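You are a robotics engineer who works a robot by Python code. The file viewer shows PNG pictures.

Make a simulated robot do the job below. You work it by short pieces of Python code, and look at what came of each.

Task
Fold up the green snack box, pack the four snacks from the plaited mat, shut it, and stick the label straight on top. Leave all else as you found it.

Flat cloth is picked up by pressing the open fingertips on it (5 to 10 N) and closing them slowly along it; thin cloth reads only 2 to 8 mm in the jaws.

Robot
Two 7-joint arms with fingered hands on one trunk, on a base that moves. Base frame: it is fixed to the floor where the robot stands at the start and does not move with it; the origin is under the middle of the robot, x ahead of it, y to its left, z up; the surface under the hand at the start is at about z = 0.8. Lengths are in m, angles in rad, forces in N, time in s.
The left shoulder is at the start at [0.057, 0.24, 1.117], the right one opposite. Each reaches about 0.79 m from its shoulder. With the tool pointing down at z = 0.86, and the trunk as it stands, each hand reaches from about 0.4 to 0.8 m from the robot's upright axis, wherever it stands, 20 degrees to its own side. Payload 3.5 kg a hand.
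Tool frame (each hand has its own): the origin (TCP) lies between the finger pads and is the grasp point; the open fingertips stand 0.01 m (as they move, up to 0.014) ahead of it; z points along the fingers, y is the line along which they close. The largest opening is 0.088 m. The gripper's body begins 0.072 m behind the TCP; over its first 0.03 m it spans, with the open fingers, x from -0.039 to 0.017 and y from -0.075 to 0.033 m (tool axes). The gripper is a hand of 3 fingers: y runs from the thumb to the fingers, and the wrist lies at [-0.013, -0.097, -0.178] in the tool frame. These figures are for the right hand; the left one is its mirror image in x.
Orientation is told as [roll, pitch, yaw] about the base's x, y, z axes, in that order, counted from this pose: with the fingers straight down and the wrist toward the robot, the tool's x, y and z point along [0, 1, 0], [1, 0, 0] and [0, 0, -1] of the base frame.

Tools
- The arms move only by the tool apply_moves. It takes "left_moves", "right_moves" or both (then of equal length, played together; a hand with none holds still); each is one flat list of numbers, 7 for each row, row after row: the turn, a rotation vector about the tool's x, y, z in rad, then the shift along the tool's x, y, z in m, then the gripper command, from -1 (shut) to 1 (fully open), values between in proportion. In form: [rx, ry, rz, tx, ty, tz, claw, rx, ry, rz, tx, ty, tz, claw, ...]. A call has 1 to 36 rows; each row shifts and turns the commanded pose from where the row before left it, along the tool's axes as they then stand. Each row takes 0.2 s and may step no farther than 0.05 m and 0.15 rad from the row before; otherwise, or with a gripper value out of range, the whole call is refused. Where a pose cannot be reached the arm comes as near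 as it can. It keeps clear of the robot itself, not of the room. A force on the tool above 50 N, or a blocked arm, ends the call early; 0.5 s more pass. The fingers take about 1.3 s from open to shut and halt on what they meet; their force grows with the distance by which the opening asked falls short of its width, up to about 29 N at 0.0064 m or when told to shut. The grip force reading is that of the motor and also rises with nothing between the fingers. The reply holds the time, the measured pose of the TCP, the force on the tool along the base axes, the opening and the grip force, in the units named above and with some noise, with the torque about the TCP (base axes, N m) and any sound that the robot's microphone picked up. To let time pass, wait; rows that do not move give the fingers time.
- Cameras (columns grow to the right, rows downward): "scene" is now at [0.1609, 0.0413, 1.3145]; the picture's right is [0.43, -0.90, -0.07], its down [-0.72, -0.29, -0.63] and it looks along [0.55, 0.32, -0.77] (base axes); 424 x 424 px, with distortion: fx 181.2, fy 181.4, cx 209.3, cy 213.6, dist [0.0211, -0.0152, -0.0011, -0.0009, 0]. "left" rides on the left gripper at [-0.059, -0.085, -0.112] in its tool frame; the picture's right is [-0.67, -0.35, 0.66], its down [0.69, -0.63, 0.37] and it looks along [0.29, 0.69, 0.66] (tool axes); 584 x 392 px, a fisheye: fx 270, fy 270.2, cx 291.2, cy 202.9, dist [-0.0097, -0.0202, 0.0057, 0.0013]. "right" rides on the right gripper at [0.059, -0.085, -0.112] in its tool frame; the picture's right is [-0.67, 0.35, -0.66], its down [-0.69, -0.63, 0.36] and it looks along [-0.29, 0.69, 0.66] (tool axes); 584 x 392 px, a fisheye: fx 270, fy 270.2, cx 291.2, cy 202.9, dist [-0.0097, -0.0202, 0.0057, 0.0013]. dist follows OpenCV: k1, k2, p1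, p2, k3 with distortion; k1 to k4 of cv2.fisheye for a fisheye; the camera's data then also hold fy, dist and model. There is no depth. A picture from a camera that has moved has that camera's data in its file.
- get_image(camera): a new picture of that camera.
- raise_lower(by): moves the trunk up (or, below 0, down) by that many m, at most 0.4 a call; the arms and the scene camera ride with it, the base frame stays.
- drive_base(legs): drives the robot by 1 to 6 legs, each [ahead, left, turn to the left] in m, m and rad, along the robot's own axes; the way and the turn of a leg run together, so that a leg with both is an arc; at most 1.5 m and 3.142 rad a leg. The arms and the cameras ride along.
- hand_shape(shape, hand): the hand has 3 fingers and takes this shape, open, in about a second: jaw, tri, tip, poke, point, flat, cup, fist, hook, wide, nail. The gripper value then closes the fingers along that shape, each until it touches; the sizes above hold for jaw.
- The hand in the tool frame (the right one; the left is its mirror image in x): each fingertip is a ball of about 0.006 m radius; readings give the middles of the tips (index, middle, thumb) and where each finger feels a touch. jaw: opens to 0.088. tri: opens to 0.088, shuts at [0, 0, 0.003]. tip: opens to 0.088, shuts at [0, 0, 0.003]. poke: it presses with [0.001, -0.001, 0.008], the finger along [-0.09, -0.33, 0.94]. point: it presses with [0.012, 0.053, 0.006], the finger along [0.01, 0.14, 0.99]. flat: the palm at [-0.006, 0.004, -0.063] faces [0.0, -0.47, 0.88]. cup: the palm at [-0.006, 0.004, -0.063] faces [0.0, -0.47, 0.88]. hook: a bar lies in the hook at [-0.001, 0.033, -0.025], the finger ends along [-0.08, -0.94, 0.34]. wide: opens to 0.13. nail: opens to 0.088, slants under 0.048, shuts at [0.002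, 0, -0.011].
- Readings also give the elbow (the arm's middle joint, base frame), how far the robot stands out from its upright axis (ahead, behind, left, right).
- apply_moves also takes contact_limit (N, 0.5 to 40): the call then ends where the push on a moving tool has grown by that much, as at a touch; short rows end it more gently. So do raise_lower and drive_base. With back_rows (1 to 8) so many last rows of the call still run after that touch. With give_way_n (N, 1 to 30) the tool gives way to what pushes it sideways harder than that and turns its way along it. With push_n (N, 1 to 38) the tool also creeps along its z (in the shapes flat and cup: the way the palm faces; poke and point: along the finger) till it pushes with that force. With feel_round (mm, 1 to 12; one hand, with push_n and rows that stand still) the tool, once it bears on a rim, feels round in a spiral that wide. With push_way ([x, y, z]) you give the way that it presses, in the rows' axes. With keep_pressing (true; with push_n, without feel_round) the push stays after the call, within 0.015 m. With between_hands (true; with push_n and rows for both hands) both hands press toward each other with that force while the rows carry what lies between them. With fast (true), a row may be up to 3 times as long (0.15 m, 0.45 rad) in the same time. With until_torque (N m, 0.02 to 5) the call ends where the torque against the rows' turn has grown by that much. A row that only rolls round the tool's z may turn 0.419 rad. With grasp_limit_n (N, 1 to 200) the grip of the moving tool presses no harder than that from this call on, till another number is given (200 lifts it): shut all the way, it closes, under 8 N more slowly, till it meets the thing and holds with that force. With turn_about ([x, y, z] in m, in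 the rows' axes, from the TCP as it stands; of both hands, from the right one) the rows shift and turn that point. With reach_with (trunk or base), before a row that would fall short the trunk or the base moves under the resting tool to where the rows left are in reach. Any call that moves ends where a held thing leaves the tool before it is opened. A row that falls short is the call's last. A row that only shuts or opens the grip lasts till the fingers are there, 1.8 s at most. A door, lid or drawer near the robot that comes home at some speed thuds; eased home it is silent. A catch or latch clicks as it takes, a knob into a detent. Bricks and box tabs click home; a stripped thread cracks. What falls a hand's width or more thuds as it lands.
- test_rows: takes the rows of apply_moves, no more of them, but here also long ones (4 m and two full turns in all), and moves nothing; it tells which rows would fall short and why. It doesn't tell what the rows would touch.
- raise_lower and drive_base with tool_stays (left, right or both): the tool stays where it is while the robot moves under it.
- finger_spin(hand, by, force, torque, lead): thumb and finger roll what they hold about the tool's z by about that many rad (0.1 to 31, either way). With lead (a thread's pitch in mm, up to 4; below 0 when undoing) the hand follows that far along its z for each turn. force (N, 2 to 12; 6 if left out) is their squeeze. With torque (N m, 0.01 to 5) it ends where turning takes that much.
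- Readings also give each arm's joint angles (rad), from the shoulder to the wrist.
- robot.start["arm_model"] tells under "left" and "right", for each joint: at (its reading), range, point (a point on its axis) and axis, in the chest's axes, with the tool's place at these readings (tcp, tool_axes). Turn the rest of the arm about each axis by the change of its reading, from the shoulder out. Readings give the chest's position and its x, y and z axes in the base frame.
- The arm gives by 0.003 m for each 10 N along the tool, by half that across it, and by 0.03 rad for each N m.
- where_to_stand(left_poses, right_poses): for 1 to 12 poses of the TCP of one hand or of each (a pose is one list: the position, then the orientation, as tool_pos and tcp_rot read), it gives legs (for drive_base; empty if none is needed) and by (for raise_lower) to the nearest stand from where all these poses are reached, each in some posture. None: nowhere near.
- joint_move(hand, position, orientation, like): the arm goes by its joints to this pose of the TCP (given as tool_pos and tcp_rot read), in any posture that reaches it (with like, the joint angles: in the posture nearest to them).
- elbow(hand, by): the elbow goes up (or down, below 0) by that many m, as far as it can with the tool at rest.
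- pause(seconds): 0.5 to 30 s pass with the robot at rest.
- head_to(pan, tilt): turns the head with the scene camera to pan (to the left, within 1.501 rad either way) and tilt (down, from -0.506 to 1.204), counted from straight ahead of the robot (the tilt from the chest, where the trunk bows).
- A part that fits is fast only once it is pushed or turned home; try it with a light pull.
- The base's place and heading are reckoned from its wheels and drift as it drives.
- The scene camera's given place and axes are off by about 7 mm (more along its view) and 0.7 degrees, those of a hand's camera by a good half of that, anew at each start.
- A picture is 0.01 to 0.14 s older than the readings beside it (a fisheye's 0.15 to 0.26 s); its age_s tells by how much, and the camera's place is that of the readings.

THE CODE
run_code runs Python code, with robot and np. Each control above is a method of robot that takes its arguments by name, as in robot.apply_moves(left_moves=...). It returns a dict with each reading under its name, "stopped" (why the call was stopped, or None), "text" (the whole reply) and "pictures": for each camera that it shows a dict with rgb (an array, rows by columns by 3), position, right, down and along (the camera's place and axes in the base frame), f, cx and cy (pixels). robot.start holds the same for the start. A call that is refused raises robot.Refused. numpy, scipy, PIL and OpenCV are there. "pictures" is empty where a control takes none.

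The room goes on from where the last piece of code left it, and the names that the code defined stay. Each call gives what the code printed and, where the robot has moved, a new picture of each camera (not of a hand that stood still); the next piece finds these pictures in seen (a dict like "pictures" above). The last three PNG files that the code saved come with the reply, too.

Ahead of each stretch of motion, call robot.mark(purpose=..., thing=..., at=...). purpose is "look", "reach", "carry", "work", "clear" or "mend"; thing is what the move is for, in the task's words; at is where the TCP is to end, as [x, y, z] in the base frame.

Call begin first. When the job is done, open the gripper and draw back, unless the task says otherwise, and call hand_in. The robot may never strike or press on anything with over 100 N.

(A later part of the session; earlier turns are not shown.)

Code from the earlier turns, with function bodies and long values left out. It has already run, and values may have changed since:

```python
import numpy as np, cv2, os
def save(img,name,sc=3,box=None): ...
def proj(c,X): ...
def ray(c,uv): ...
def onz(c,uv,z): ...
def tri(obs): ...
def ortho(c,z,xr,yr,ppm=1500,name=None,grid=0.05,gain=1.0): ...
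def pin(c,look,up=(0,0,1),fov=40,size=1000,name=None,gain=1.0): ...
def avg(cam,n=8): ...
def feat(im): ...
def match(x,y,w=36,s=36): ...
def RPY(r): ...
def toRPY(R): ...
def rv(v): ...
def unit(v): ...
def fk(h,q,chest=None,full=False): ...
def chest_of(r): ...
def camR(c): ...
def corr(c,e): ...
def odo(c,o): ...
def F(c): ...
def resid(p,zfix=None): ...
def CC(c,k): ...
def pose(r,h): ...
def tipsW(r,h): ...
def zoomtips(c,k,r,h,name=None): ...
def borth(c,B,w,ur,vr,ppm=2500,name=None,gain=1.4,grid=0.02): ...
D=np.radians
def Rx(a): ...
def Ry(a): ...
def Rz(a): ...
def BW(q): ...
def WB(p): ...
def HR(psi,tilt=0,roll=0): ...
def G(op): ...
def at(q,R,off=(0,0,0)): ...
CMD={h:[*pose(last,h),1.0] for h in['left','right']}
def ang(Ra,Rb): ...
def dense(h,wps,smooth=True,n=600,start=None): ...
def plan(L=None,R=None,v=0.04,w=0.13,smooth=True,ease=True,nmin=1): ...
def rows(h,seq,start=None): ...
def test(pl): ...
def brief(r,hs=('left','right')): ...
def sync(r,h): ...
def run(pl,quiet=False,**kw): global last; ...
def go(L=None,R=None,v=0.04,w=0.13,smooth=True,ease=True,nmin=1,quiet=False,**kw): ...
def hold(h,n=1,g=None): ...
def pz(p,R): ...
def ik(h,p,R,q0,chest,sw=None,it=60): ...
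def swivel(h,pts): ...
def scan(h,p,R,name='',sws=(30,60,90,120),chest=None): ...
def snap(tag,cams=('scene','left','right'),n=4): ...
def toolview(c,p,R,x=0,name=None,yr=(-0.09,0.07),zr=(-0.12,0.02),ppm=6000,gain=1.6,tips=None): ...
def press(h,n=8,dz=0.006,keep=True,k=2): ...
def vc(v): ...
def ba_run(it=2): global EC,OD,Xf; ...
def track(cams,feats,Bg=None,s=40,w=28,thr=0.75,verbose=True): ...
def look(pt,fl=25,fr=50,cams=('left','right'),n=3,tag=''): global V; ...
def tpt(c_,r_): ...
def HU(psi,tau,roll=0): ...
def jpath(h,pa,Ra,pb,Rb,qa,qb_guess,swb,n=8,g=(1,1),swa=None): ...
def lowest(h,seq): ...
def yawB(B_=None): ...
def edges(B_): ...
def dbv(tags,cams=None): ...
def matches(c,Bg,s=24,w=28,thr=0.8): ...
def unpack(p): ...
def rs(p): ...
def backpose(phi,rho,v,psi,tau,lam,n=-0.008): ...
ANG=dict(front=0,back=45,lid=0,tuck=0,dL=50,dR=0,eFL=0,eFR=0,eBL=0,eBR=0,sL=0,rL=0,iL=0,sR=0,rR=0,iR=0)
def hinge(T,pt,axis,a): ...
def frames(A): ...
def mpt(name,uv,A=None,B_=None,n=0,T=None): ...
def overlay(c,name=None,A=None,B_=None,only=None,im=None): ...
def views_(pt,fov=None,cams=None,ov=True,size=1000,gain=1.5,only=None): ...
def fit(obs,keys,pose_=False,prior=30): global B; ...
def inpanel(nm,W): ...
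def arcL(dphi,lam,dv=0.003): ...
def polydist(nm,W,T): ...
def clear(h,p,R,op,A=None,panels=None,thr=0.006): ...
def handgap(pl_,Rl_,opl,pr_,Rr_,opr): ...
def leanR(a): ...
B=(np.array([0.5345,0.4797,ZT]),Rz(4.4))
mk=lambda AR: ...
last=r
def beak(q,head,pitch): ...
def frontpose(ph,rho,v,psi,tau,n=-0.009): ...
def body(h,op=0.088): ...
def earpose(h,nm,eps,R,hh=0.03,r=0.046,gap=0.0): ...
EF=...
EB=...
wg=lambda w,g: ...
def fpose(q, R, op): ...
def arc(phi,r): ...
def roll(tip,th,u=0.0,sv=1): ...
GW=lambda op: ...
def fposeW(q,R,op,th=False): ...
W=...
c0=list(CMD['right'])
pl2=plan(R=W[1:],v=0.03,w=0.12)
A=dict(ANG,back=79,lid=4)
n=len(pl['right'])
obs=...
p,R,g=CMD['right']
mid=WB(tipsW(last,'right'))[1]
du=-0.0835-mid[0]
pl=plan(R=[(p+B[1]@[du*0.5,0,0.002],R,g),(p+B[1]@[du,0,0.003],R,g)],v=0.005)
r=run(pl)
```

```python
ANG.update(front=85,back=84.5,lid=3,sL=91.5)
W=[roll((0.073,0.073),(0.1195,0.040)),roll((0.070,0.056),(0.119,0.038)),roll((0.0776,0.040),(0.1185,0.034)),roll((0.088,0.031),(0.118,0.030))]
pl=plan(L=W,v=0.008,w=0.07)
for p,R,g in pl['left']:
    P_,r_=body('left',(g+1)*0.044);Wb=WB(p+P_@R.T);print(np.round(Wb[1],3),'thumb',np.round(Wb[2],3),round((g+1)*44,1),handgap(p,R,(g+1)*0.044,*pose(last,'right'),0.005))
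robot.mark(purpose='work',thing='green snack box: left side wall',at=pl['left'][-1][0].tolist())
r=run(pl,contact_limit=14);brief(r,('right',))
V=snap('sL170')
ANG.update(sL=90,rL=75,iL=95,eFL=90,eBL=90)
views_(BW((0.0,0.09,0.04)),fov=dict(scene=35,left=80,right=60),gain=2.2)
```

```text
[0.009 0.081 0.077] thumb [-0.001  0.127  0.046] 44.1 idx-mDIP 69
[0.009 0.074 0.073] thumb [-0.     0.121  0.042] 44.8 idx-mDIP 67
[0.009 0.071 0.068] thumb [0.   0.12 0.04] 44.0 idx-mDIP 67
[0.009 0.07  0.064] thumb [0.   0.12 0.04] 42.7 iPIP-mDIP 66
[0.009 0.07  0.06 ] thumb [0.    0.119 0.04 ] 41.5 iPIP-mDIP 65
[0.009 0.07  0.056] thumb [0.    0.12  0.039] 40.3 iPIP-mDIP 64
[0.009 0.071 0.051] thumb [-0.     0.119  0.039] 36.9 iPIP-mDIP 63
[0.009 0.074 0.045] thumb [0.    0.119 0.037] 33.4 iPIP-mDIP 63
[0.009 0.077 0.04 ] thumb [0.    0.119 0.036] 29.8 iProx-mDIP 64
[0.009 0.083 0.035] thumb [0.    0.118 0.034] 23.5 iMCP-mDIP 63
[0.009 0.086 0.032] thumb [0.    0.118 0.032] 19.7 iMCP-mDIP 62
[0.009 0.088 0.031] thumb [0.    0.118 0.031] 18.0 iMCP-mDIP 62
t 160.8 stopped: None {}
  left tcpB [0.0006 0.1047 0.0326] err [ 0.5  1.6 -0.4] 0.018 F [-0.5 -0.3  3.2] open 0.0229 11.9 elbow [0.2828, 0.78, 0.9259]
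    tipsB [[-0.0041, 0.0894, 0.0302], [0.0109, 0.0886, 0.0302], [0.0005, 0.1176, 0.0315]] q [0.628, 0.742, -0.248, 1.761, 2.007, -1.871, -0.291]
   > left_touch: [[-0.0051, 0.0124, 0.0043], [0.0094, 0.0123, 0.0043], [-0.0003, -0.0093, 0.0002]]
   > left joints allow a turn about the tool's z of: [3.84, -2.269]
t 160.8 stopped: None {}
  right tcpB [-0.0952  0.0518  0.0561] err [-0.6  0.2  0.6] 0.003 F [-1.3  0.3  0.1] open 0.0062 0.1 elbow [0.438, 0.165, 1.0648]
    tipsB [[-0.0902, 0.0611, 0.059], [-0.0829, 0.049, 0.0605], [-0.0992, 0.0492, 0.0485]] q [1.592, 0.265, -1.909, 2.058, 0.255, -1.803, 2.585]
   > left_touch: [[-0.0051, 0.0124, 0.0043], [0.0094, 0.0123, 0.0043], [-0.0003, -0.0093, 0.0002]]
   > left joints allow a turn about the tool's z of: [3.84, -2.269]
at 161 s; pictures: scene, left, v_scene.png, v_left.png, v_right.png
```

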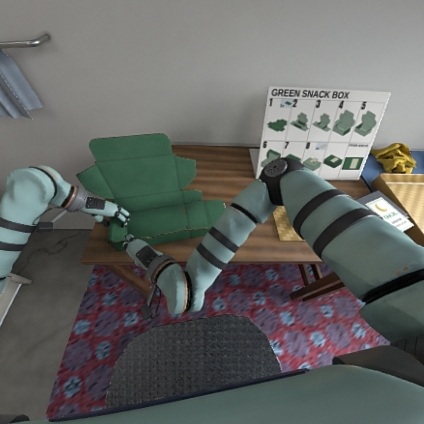

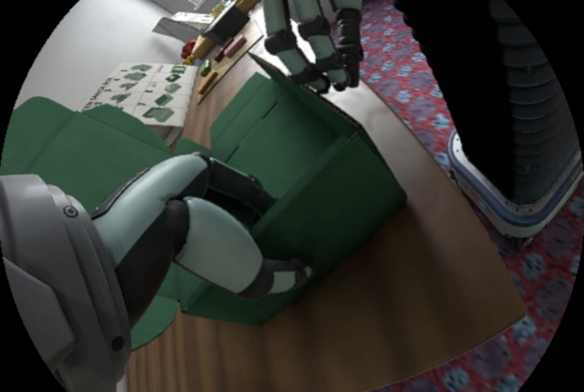

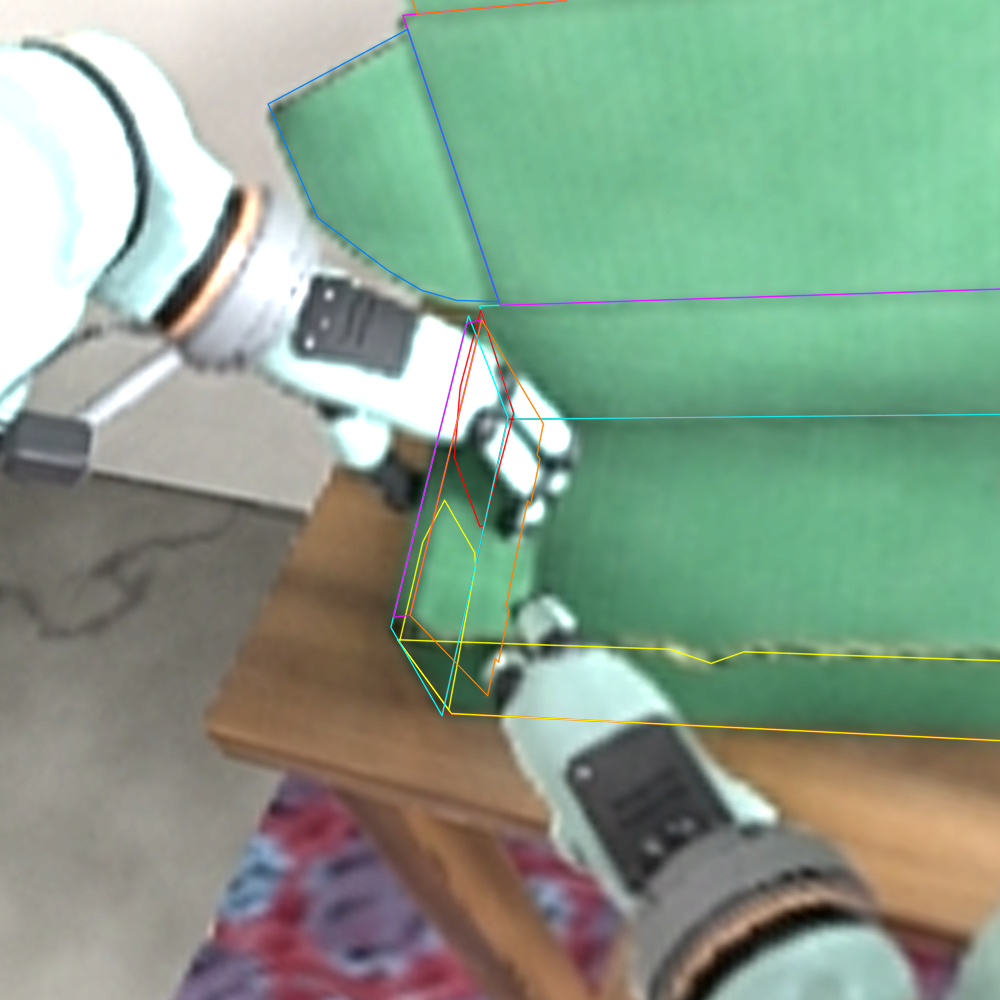

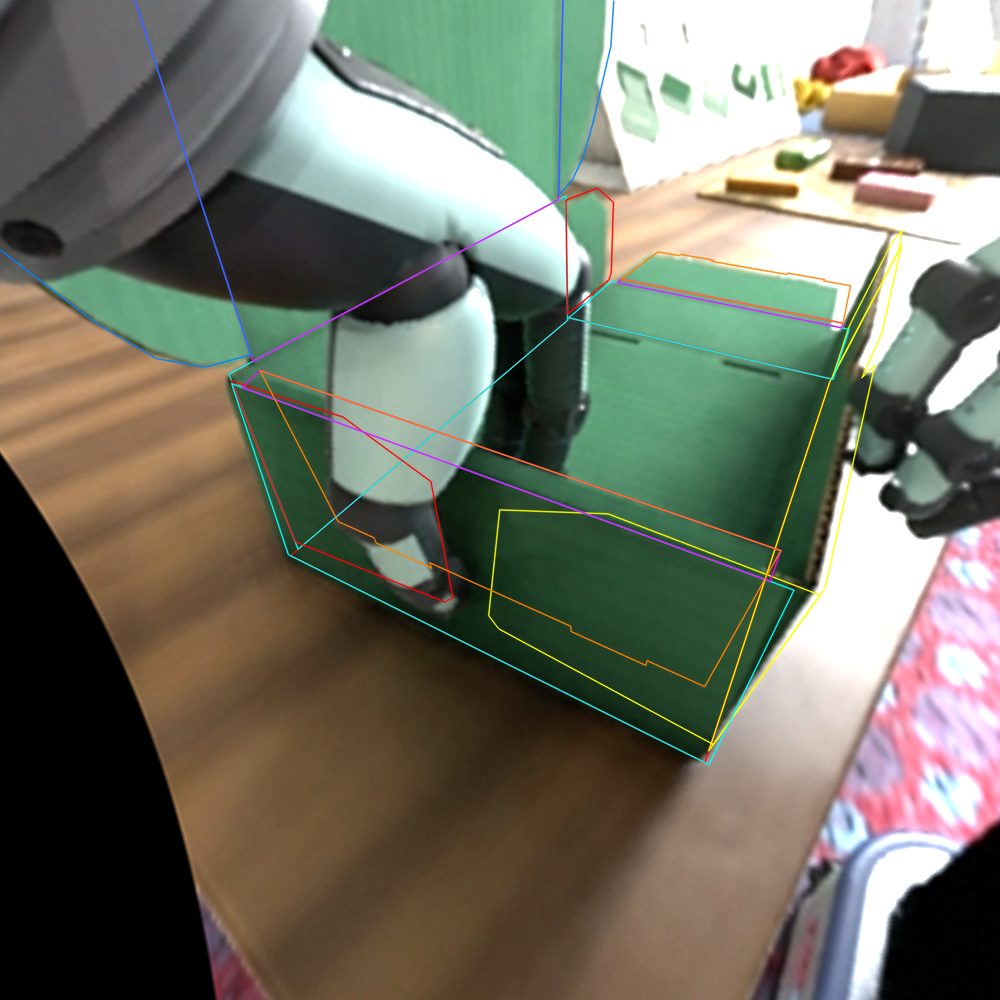

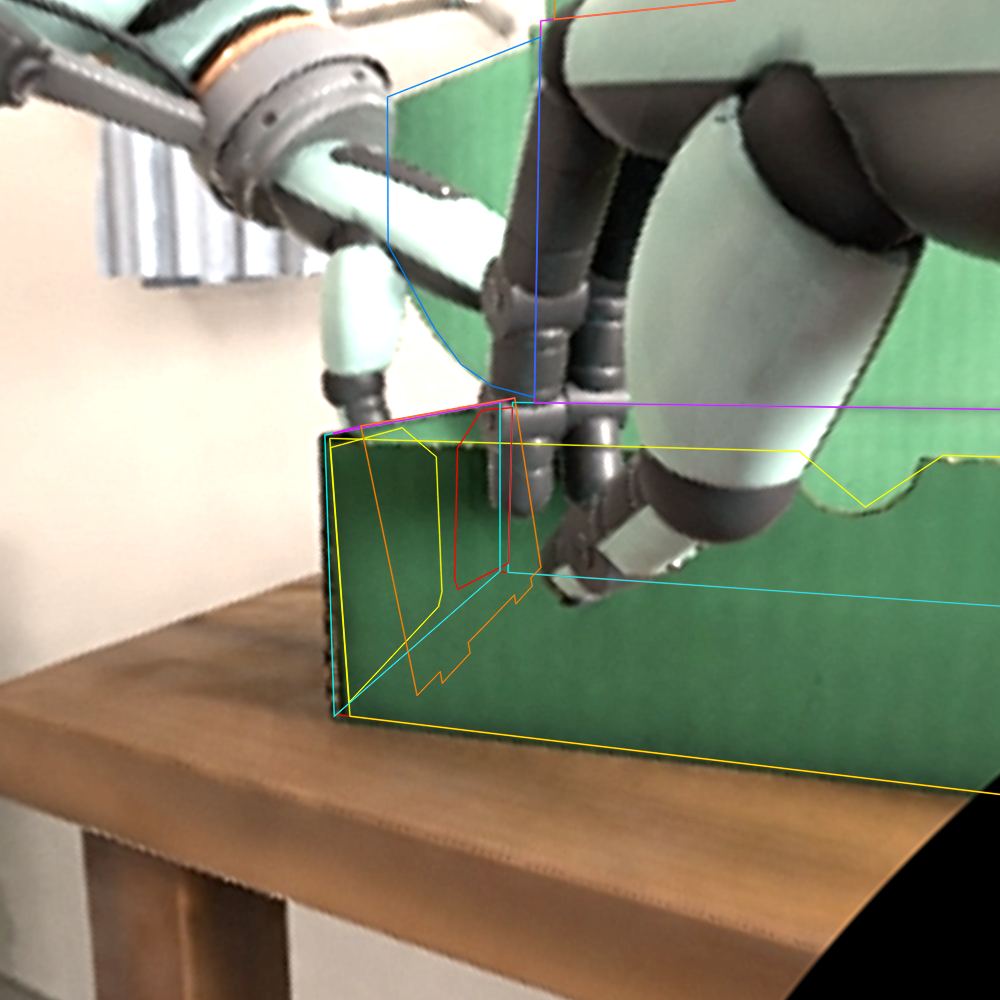

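```python
p,R,g=CMD['left']
seq=[(p+B[1]@[0,0.0015,0.0005],R,G(0.014)),(p+B[1]@[0,0.003,0.001],R,G(0.010)),(p+B[1]@[0,0.0035,0.0005],R,G(0.005)),(p+B[1]@[0,0.0035,-0.001],R,G(0.005)),(p+B[1]@[0,0.0035,-0.002],R,G(0.005)),(p+B[1]@[0,0.0035,-0.002],R,G(0.005))]
robot.mark(purpose='work',thing='green snack box: left side wall tabs',at=seq[-1][0].tolist())
r=run({'left':seq});print([k for k in r]);print(r['text'][-400:])
V=snap('sLpinch')
ANG.update(sL=90,rL=88,iL=92)
views_(BW((0.0,0.09,0.04)),fov=dict(scene=35,left=80,right=60),gain=2.2,ov=False)
```

```text
t 162.5 stopped: None {}
  left tcpB [-0.0014  0.1067  0.0318] err [-1.4  0.   0.8] 0.016 F [ 0.2 -1.3  7.7] open 0.0177 25.2 elbow [0.284, 0.7842, 0.9267]
    tipsB [[-0.0065, 0.093, 0.0303], [0.0089, 0.093, 0.0295], [-0.0019, 0.1177, 0.0302]] q [0.623, 0.747, -0.243, 1.759, 2.012, -1.869, -0.302]
   > left_touch: [[-0.0043, 0.0108, 0.0031], [0.0099, 0.0099, 0.0028], [-0.0004, -0.0074, 0.0005]]
   > left joints allow a turn about the tool's z of: [3.84, -2.269]
['stopped', 'text', 'time', 'left_tool_pos', 'left_tcp_rot', 'left_contact_force', 'left_moment', 'left_opening', 'left_gripper_force', 'left_shape', 'left_fingertips', 'left_touch', 'left_joint angles', 'left_elbow', 'right_tool_pos', 'right_tcp_rot', 'right_contact_force', 'right_moment', 'right_opening', 'right_gripper_force', 'right_shape', 'right_fingertips', 'right_joint angles', 'right_elbow', "left joints allow a turn about the tool's z of", 'trunk travel left (down, up)', 'robot x, y, heading', 'stands out', 'chest position', 'chest axes', 'head pan, tilt', 'pictures']
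.587]
right_elbow: [0.438, 0.165, 1.0648]
left joints allow a turn about the tool's z of: [3.84, -2.269]
trunk travel left (down, up): [-0.199, 0.255]
robot x, y, heading: [0.0598, 0.3633, 0.007]
stands out: [0.531, 0.237, 0.496, 0.302]
chest position: [0.0843, 0.3651, 1.1205]
chest axes: [[0.9846, 0.0059, -0.1747], [-0.0061, 1.0, -0.0007], [0.1747, 0.0018, 0.9846]]
head pan, tilt: [-0.152, 0.801]
at 163 s; pictures: scene, left, v_scene.png, v_left.png, v_right.png
```

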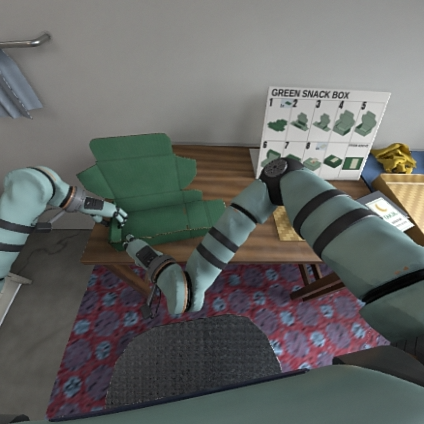

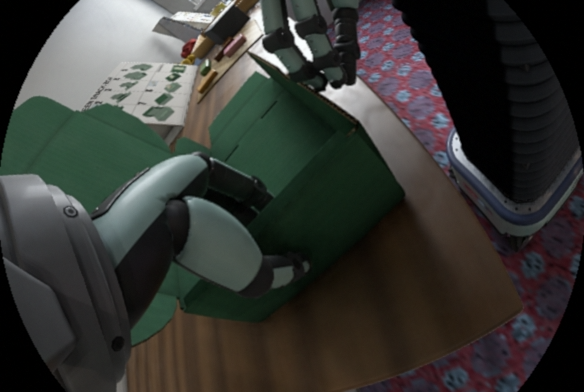

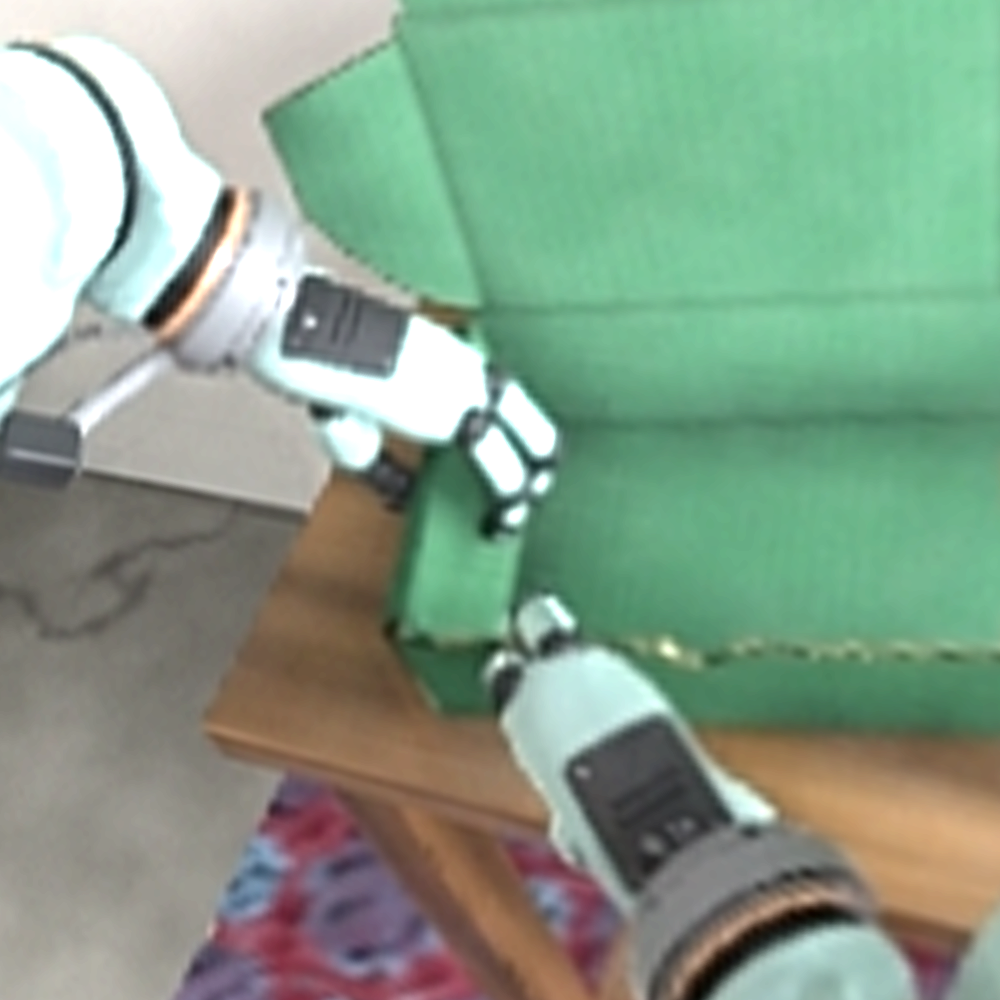

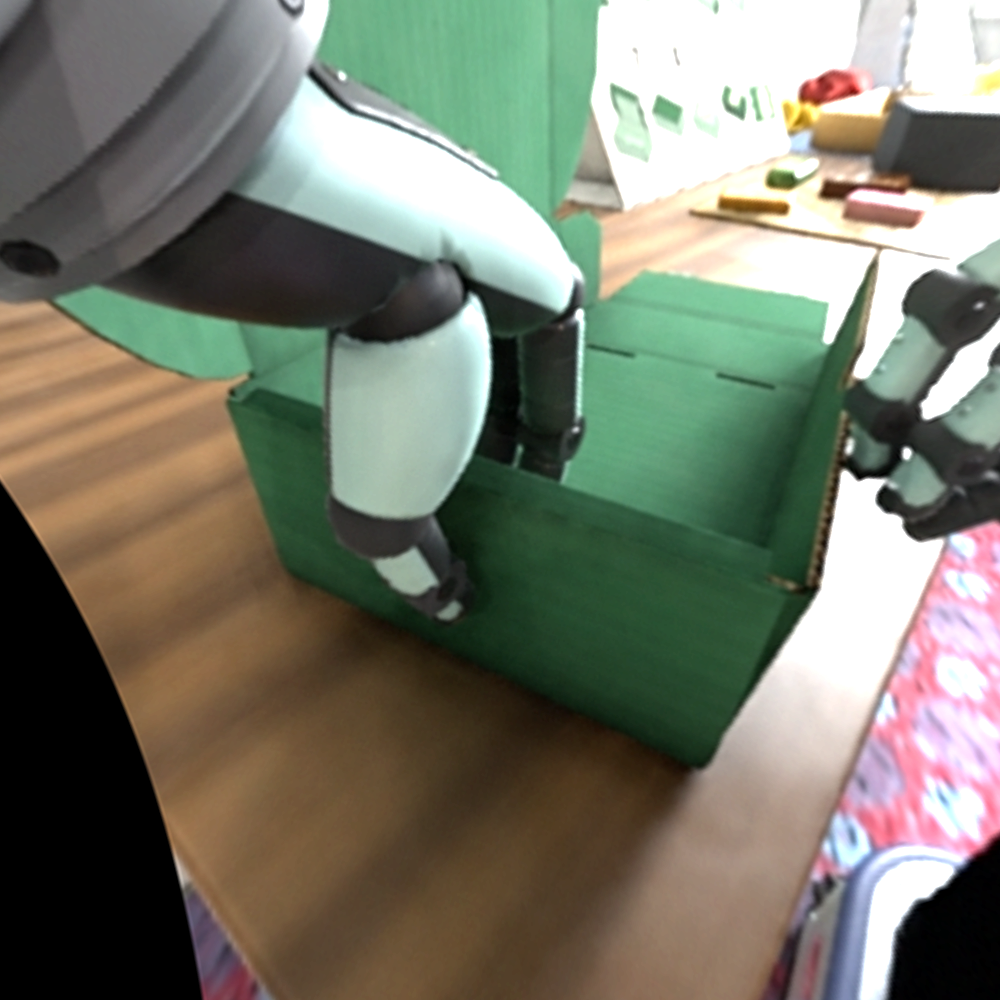

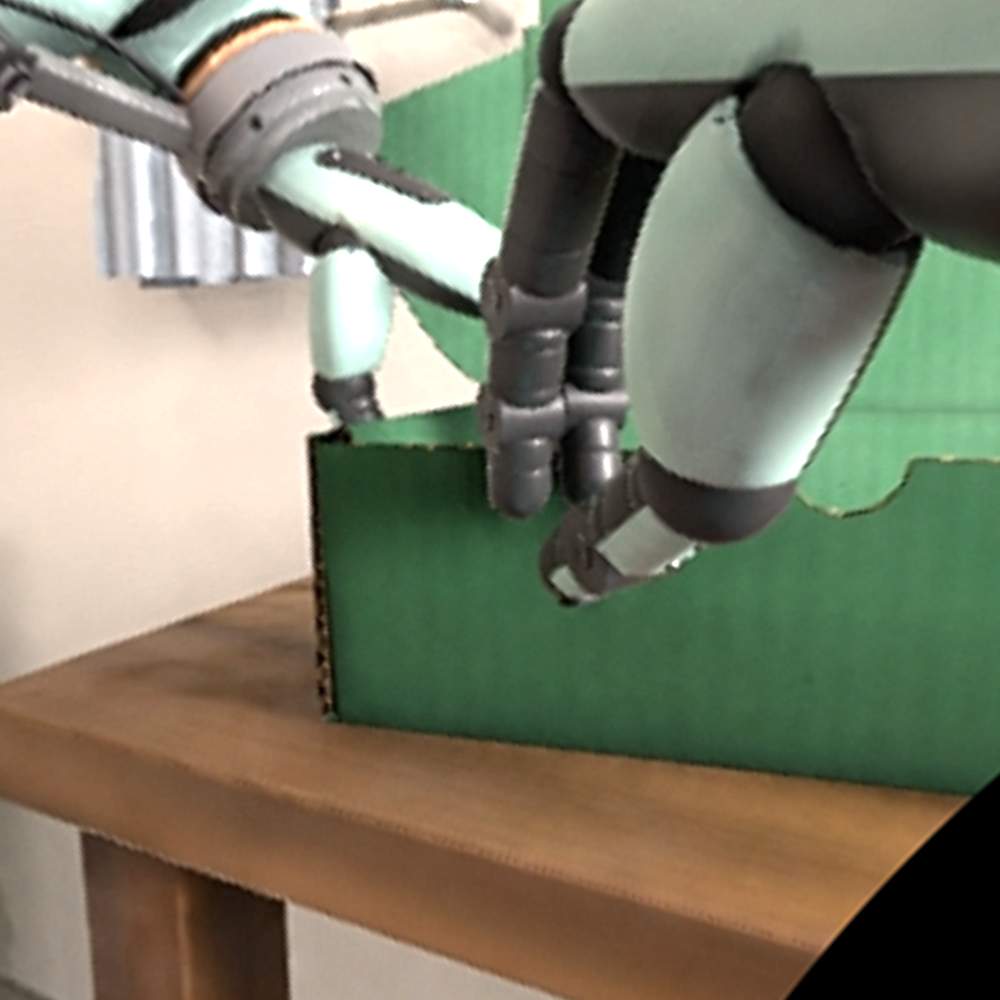

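```python
p,R,g=CMD['left'];q=WB(p);print(q)
P=lambda v,w: BW((0,v,w))
seq=[(P(0.104,0.031),R,G(0.019)),(P(0.103,0.026),R,G(0.022)),(P(0.102,0.019),R,G(0.022)),(P(0.102,0.0145),R,G(0.022)),(P(0.1035,0.0145),R,G(0.017)),(P(0.1055,0.015),R,G(0.011)),(P(0.1065,0.0155),R,G(0.004)),(P(0.1065,0.0155),R,G(0.004)),(P(0.1065,0.015),R,G(0.004))]
robot.mark(purpose='work',thing='green snack box: left side wall tabs',at=seq[-1][0].tolist())
r=run({'left':seq})
V=snap('sLpinch2')
views_(BW((0.0,0.09,0.04)),fov=dict(scene=35,left=80,right=60),gain=2.2,ov=False)
```

```text
[0.     0.1066 0.031 ]
t 165.6 stopped: None {'heard': 'click, click'}
  left tcpB [-0.0002  0.1078  0.0141] err [-0.3  1.3 -0.9] 0.015 F [-0.5  0.4 -0.3] open 0.0103 29.0 elbow [0.2778, 0.7792, 0.9154]
    tipsB [[-0.0083, 0.0964, 0.0124], [0.0082, 0.0964, 0.0127], [-0.0019, 0.1127, 0.0137]] q [0.599, 0.723, -0.244, 1.733, 1.972, -1.85, -0.351]
   > left_touch: [[-0.0078, 0.0085, 0.0021], [0.0088, 0.0075, 0.0013], [-0.002, -0.0021, 0.0003]]
   > right_touch: [-, [-0.0131, 0.0185, 0.0032], -]
   > left joints allow a turn about the tool's z of: [3.665, -2.269]
   > heard: click, click
at 166 s; pictures: scene, left, v_scene.png, v_left.png, v_right.png
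```

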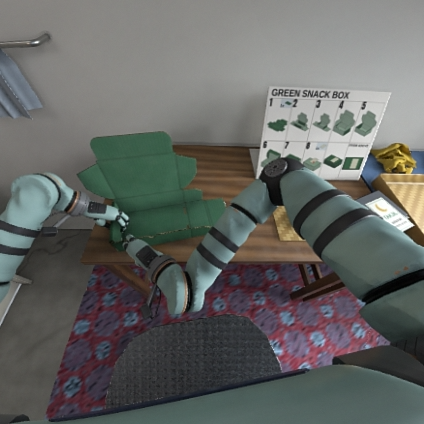

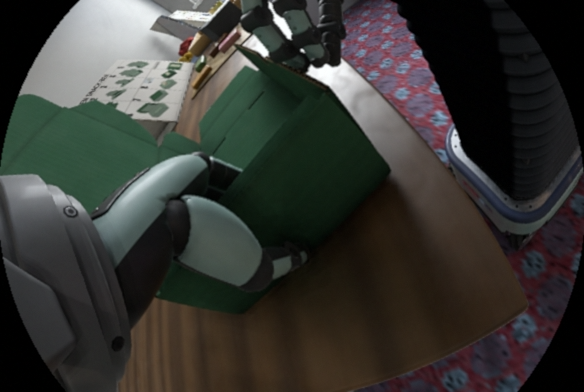

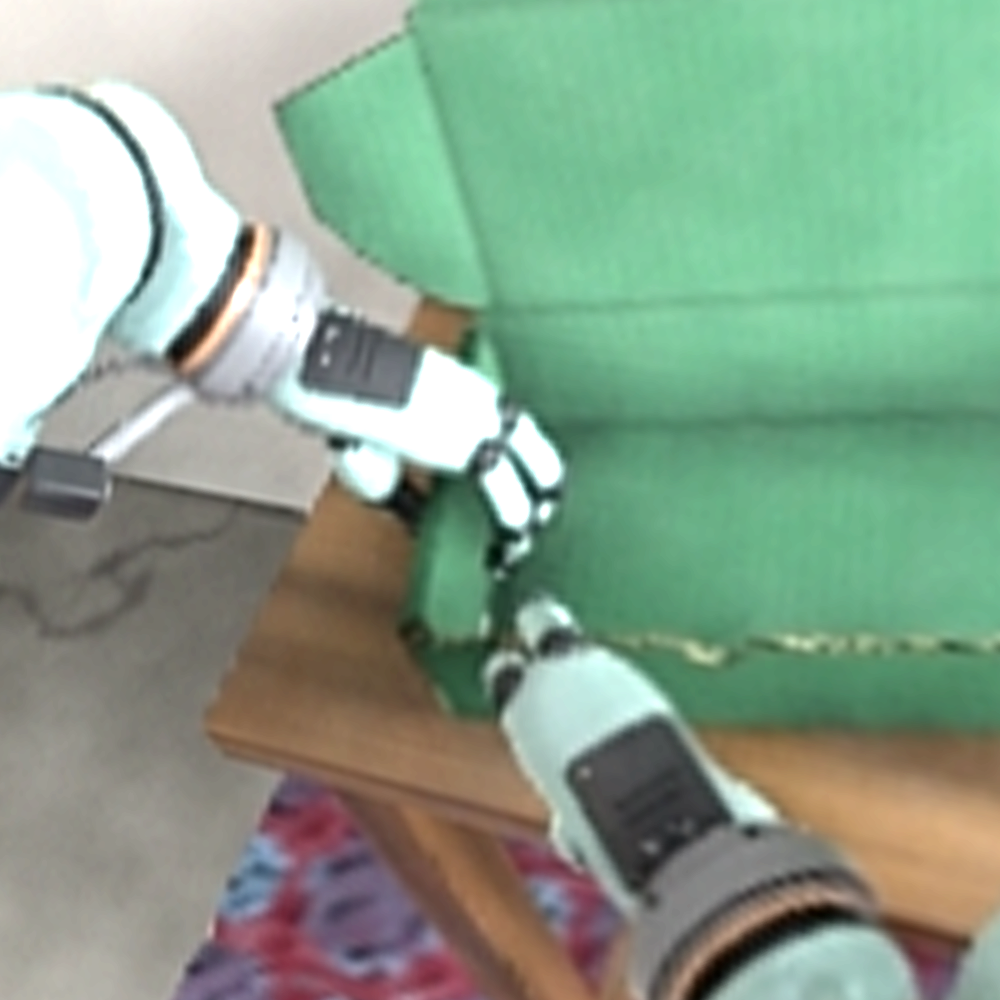

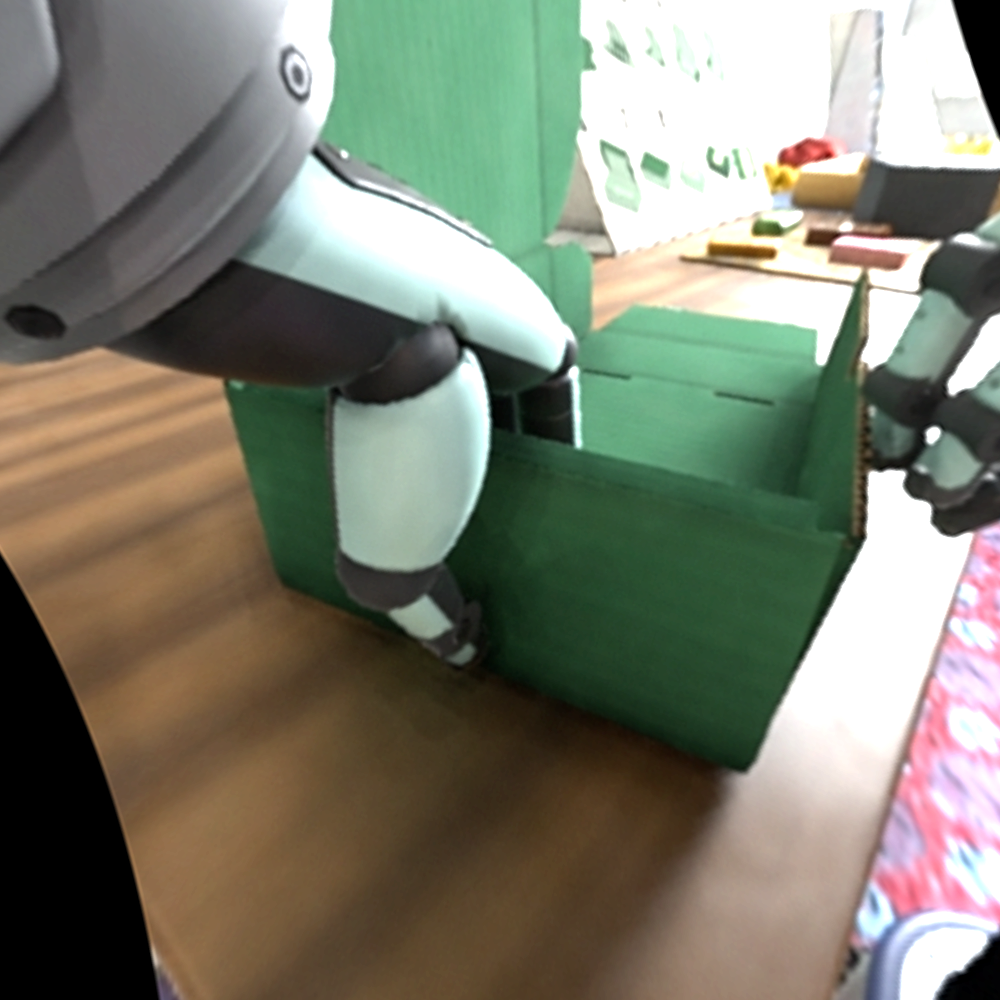

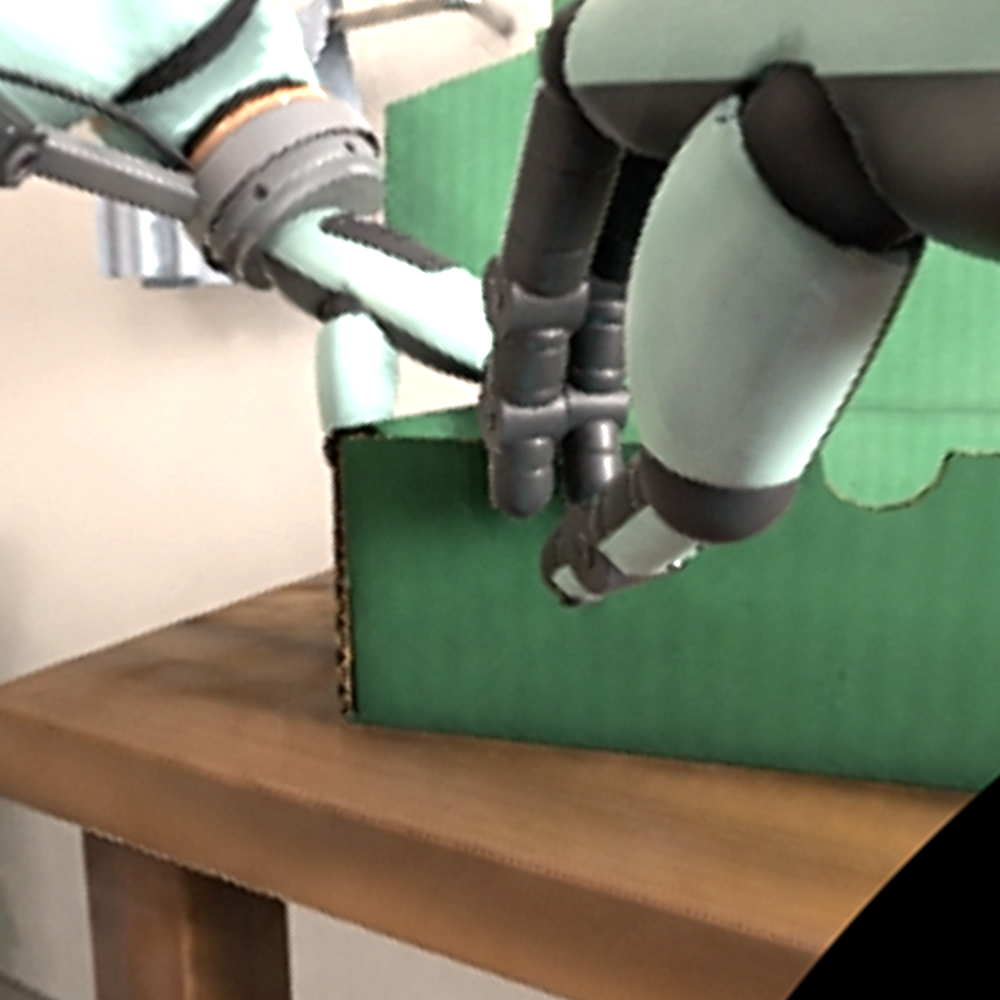

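```python
ANG.update(sL=90,rL=88,iL=92,eFL=90,eBL=90)
obs=[('left','base',(-0.071,0.11),(746,765)),('left','base',(0.071,0.11),(283,584)),('left','sL',(-0.071,0.175),(842,536)),('left','base',(0.022,-0.103),(630,377)),('left','base',(-0.022,-0.103),(716,393)),('left','base',(-0.051,-0.103),(773,402)),('left','iR',(-0.064,-0.2455),(816,329)),('left','iR',(0.064,-0.2455),(636,306)),('left','eFR',(-0.1305,-0.147),(864,275)),
('right','front',(-0.135,0.1065),(342,435)),('right','base',(-0.07,0.108),(352,718)),('right','front',(-0.135,-0.012),(950,452)),('scene','back',(0.135,0.098),(497,310)),('scene','dL',(0.246,0.154),(275,108))]
fit(obs,['front','back','lid'],pose_=True,prior=15)
views_(BW((0.0,-0.05,0.05)),fov=dict(scene=55,left=80,right=90),gain=2.0,cams=['scene','left'])
for nm,E in(('EF',EF),('EB',EB)):
    print(nm,len(E))
    for p,R,g in E: print(np.round(WB(p),3),np.round(B[1].T@R[:,2],2),np.round(B[1].T@R[:,1],2),round(g,2))
```

```text
{'front': np.float64(87.5), 'back': np.float64(85.2), 'lid': np.float64(1.0)} [0.5381 0.4615 0.802 ] 5.53 res mm [2.2 2.9 1.6 1.  1.5 0.2 4.3 3.6 7.8 0.8 0.5 1.6 0.3 3.9]
EF 7
[-0.104  0.17   0.026] [ 0.15 -0.69 -0.71] [ 0.15 -0.69  0.71] -1
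[-0.075  0.175  0.032] [ 0.12 -0.7  -0.71] [ 0.12 -0.7   0.71] -1
[-0.052  0.168  0.036] [ 0.1  -0.7  -0.71] [ 0.1  -0.7   0.71] -1
[-0.035  0.149  0.039] [ 0.07 -0.7  -0.71] [ 0.07 -0.7   0.71] -1
[-0.029  0.127  0.041] [ 0.06 -0.7  -0.71] [ 0.06 -0.7   0.71] -1
[-0.031  0.11   0.04 ] [ 0.06 -0.7  -0.71] [ 0.06 -0.7   0.71] -1
[-0.038  0.095  0.039] [ 0.06 -0.7  -0.71] [ 0.06 -0.7   0.71] -1
EB 7
[0.106 0.17  0.026] [ 0.1  -0.7  -0.71] [ 0.1  -0.7   0.71] -1
[0.072 0.173 0.032] [ 0.1  -0.7  -0.71] [ 0.1  -0.7   0.71] -1
[0.051 0.165 0.036] [ 0.1  -0.7  -0.71] [ 0.1  -0.7   0.71] -1
[0.036 0.148 0.039] [ 0.07 -0.7  -0.71] [ 0.07 -0.7   0.71] -1
[0.03  0.128 0.041] [ 0.05 -0.71 -0.71] [ 0.05 -0.71  0.71] -1
[0.03  0.112 0.041] [ 0.02 -0.71 -0.71] [ 0.02 -0.71  0.71] -1
[0.036 0.097 0.039] [-0.   -0.71 -0.71] [-0.   -0.71  0.71] -1
at 166 s; pictures: v_scene.png, v_left.png
```

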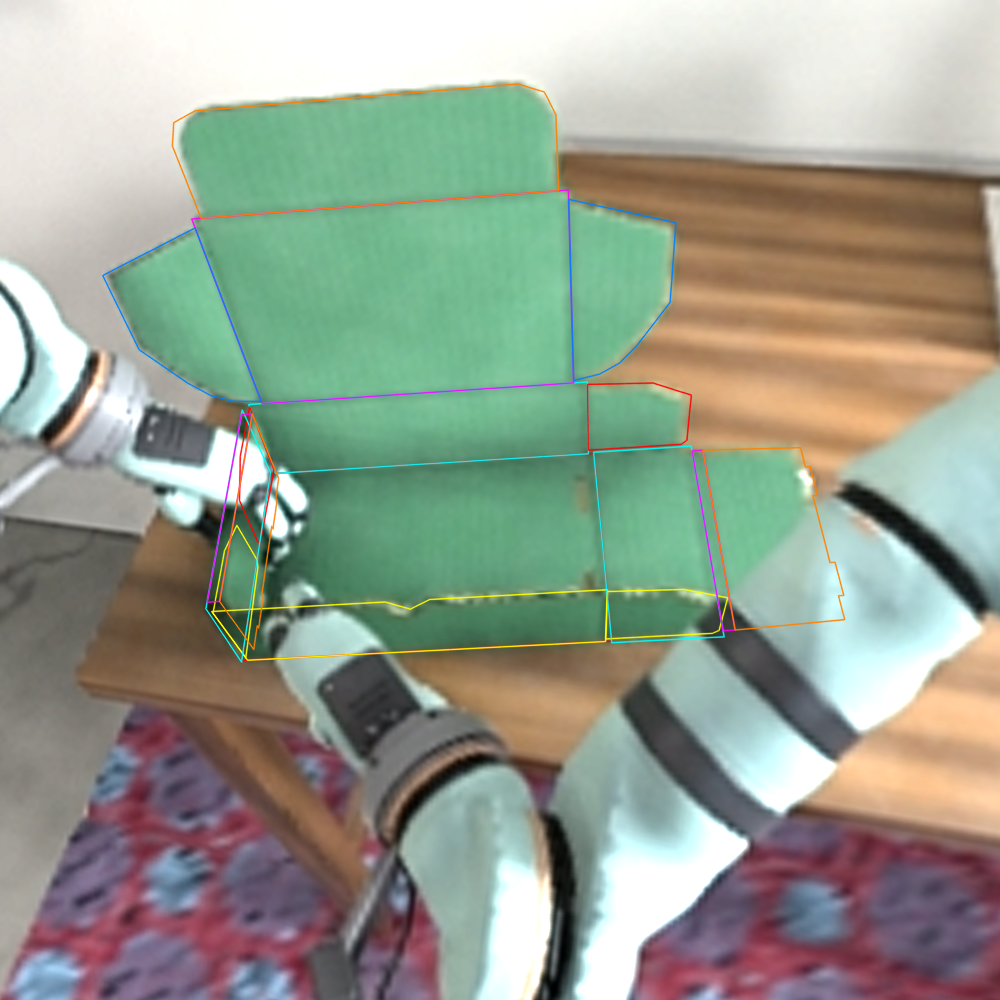

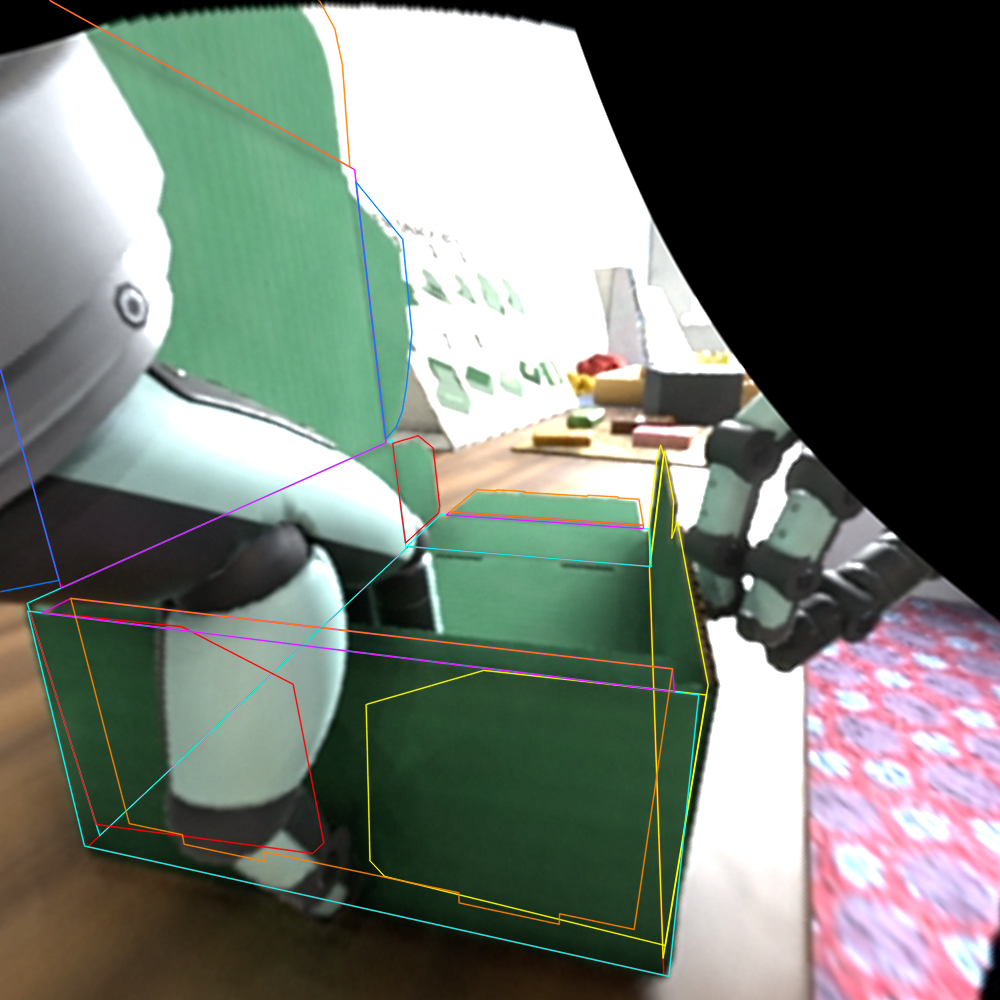

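```python
def earpose2(h,nm,eps,R,hh=0.034,r=0.047,gap=0.0,op=0.005,g=None):
    A=dict(ANG);A[nm]=eps;T=frames(A);su=-1 if nm[1]=='F' else 1;sv=1 if nm[2]=='L' else -1
    P_,r_=body(h,op)
    for d in np.arange(0.04,0.0,-0.0005):
        p=mpt(nm,(su*(0.07+hh),sv*(0.1065+r)),n=-d,T=T)-R@np.array([0,0.006,0.003])
        if (polydist(nm,p+P_@R.T,T)-r_).min()<=gap: break
    return (p,R,GW(op) if g is None else g)
EFr=[earpose2('right','eFR',0,HR(55,42),gap=0.012)]+[earpose2('right','eFR',e,HR(ps,44)) for e,ps in((20,60),(45,68),(72,76),(98,82),(120,85),(137,86))]
EBr=[earpose2('right','eBR',0,HR(92,45),gap=0.012)]+[earpose2('right','eBR',e,HR(ps,45)) for e,ps in((20,92),(45,92),(72,92),(98,92),(120,92),(137,92))]
for nm,E,es in(('eFR',EFr,(0,20,45,72,98,120,137)),('eBR',EBr,(0,20,45,72,98,120,137))):
    for (p,R,g),e in zip(E,es):
        A=dict(ANG,eFR=76);A[nm]=e
        print(nm,e,np.round(WB(p),3),clear('right',p,R,0.005,A,['front','back','lid','dR','eFR','eBR','sR','iR','base'],0.004))
CH=chest_of(last)
scan('right',*EBr[0][:2],'EB0',sws=(50,70,90));scan('right',*EBr[-1][:2],'EB6',sws=(50,70,90));scan('right',*EFr[0][:2],'EF0',sws=(50,70,90))
```

```text
eFR 0 [-0.109 -0.159  0.031] []
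eFR 20 [-0.076 -0.163  0.032] ['mid/eFR 3', 'mDIP/eFR -0']
eFR 45 [-0.051 -0.156  0.033] ['mid/eFR 2', 'mDIP/eFR -0']
eFR 72 [-0.032 -0.138  0.034] ['idx/eFR 2', 'mid/eFR 1', 'mDIP/eFR -0']
eFR 98 [-0.025 -0.116  0.034] ['idx/eFR -0', 'mid/eFR 3', 'mDIP/eFR 3']
eFR 120 [-0.026 -0.099  0.034] ['idx/eFR -0']
eFR 137 [-0.031 -0.087  0.034] ['idx/eFR -0', 'iDIP/eFR 3']
eBR 0 [ 0.101 -0.16   0.029] []
eBR 20 [ 0.069 -0.161  0.032] ['idx/eBR -0', 'iDIP/eBR 0']
eBR 45 [ 0.048 -0.155  0.034] ['idx/eBR -0', 'iDIP/eBR 3']
eBR 72 [ 0.032 -0.137  0.035] ['idx/eBR -0', 'mid/eBR 3', 'mDIP/eBR 1']
eBR 98 [ 0.025 -0.119  0.036] ['mid/eBR 2', 'mDIP/eBR -0']
eBR 120 [ 0.025 -0.103  0.036] ['mid/eBR 2', 'mDIP/eBR -0']
eBR 137 [ 0.028 -0.09   0.035] ['mid/eBR 2', 'mDIP/eBR -0']
EB0
  sw 50 e0.039 [1.48 0.21 2.65 0.29 1.46 2.09 0.29] elb [0.42 0.11 1.  ] wr [0.68 0.09 0.89] 
  sw 70 e0.031 [ 1.28  0.36 -1.1   0.22 -0.93  1.82  0.63] elb [0.42 0.1  1.01] wr [0.69 0.1  0.9 ] 
  sw 90 e0.016 [ 1.28  0.27 -0.04  0.12  2.37 -1.96 -1.3 ] elb [0.43 0.13 1.02] wr [0.69 0.11 0.9 ] 
EB6
  sw 50 e0.000 [ 0.9   0.45 -0.63  1.13 -1.32  1.35  1.21] elb [0.36 0.05 0.93] wr [0.61 0.18 0.89] OK
  sw 70 e0.000 [ 1.03  0.58 -0.96  1.14 -0.9   1.19  1.11] elb [0.38 0.03 0.96] wr [0.61 0.18 0.89] OK
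  sw 90 e0.000 [ 1.2   0.66 -1.31  1.14 -3.01 -1.1  -1.63] elb [0.4  0.02 1.01] wr [0.61 0.18 0.89] 
EF0
  sw 50 e0.000 [ 0.12  0.73 -0.46  2.19  1.44 -0.52 -0.57] elb [ 0.14 -0.07  0.88] wr [0.36 0.12 0.9 ] OK
  sw 70 e0.000 [ 0.31  0.99 -0.74  2.21  1.08 -0.17 -0.23] elb [ 0.2  -0.11  0.94] wr [0.36 0.12 0.9 ] OK
  sw 90 e0.000 [ 0.63  1.17 -1.15  2.22 -1.11 -0.23  2.12] elb [ 0.25 -0.13  1.  ] wr [0.36 0.12 0.9 ] OK
at 166 s; pictures: none, as the robot has not moved
```

```python
def track_q(h,seq,sw=None,every=1):
    q=np.array(last[h+'_joint angles'])
    for i,(p,R,g) in enumerate(seq):
        q,e,pts=ik(h,p,R,q,CH,None if sw is None else D(sw))
        if i%every==0 or i==len(seq)-1: print(i,np.round(WB(p),3),'e%.3f'%e,np.round(q,2),'wr',np.round(pts[5],2),'elb',np.round(pts[3],2))
EFr=[earpose2('right','eFR',0,HR(55,28),gap=0.012)]+[earpose2('right','eFR',e,HR(ps,30)) for e,ps in((20,58),(45,64),(72,72),(98,78),(120,82),(137,84))]
p,R,g=CMD['right']
W=[(p+B[1]@[-0.02,-0.03,-0.004],HR(38,39),g),(BW((-0.118,-0.11,0.038)),HR(50,30),g)]+EFr
pl=plan(R=W,v=0.02,w=0.1)
track_q('right',pl['right'],None,2)
for (p,R,g),e in zip(EFr,(0,20,45,72,98,120,137)):
    A=dict(ANG,eFR=e);print(e,np.round(WB(p),3),clear('right',p,R,0.005,A,['front','back','lid','dR','eFR','eBR','sR','iR','base'],0.004))
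r=test(pl)
```

```text
0 [-0.099  0.05   0.055] e0.000 [ 1.6   0.28 -1.93  2.07  0.25 -1.79  2.59] wr [0.3  0.37 0.93] elb [0.44 0.16 1.07]
2 [-0.115  0.016  0.05 ] e0.000 [ 1.64  0.38 -2.01  2.2   0.18 -1.72  2.6 ] wr [0.3  0.33 0.93] elb [0.45 0.14 1.09]
4 [-0.117 -0.022  0.047] e0.000 [ 1.71  0.5  -2.12  2.28  0.06 -1.6   2.62] wr [0.31 0.28 0.94] elb [0.45 0.11 1.12]
6 [-0.118 -0.06   0.043] e0.000 [ 1.78  0.6  -2.24  2.33 -0.09 -1.47  2.66] wr [0.32 0.24 0.94] elb [0.44 0.08 1.14]
8 [-0.118 -0.098  0.039] e0.000 [ 1.85  0.7  -2.38  2.35 -0.28 -1.32  2.71] wr [0.34 0.2  0.94] elb [0.44 0.05 1.17]
10 [-0.117 -0.136  0.035] e0.000 [ 1.9   0.8  -2.51  2.33 -0.51 -1.2   2.78] wr [0.35 0.16 0.95] elb [0.43 0.03 1.19]
12 [-0.098 -0.162  0.033] e0.000 [ 1.94  0.85 -2.59  2.23 -0.79 -1.06  2.92] wr [0.39 0.13 0.94] elb [0.42 0.02 1.2 ]
14 [-0.06  -0.162  0.034] e0.000 [ 1.96  0.83 -2.58  2.05 -1.07 -0.95  3.17] wr [0.44 0.13 0.94] elb [0.42 0.02 1.21]
16 [-0.032 -0.139  0.035] e0.000 [ 1.97  0.73 -2.56  1.83 -1.38 -0.92  3.49] wr [0.5  0.15 0.94] elb [0.43 0.05 1.21]
18 [-0.026 -0.102  0.036] e0.000 [ 1.98  0.61 -2.53  1.7  -1.51 -0.96  3.66] wr [0.53 0.18 0.94] elb [0.44 0.09 1.2 ]
20 [-0.031 -0.087  0.035] e0.000 [ 1.98  0.57 -2.52  1.69 -1.52 -0.96  3.67] wr [0.53 0.2  0.94] elb [0.44 0.1  1.2 ]
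0 [-0.112 -0.159  0.032] []
20 [-0.081 -0.164  0.033] ['mDIP/eFR -0']
45 [-0.056 -0.161  0.034] ['mDIP/eFR -0']
72 [-0.034 -0.143  0.035] ['mDIP/eFR -0']
98 [-0.025 -0.117  0.036] ['idx/eFR -0', 'mDIP/eFR -0', 'iDIP/eFR 3']
120 [-0.026 -0.1    0.036] ['idx/eFR -0', 'iPIP/eFR 4', 'iDIP/eFR 2']
137 [-0.031 -0.087  0.035] ['idx/eFR -0', 'iPIP/eFR 2', 'iDIP/eFR 1']
every row is in reach
right fingertips at the last pose, as now bent (base frame): [[0.51, 0.381, 0.838], [0.523, 0.38, 0.839], [0.514, 0.364, 0.831]]
at 166 s; pictures: scene
```

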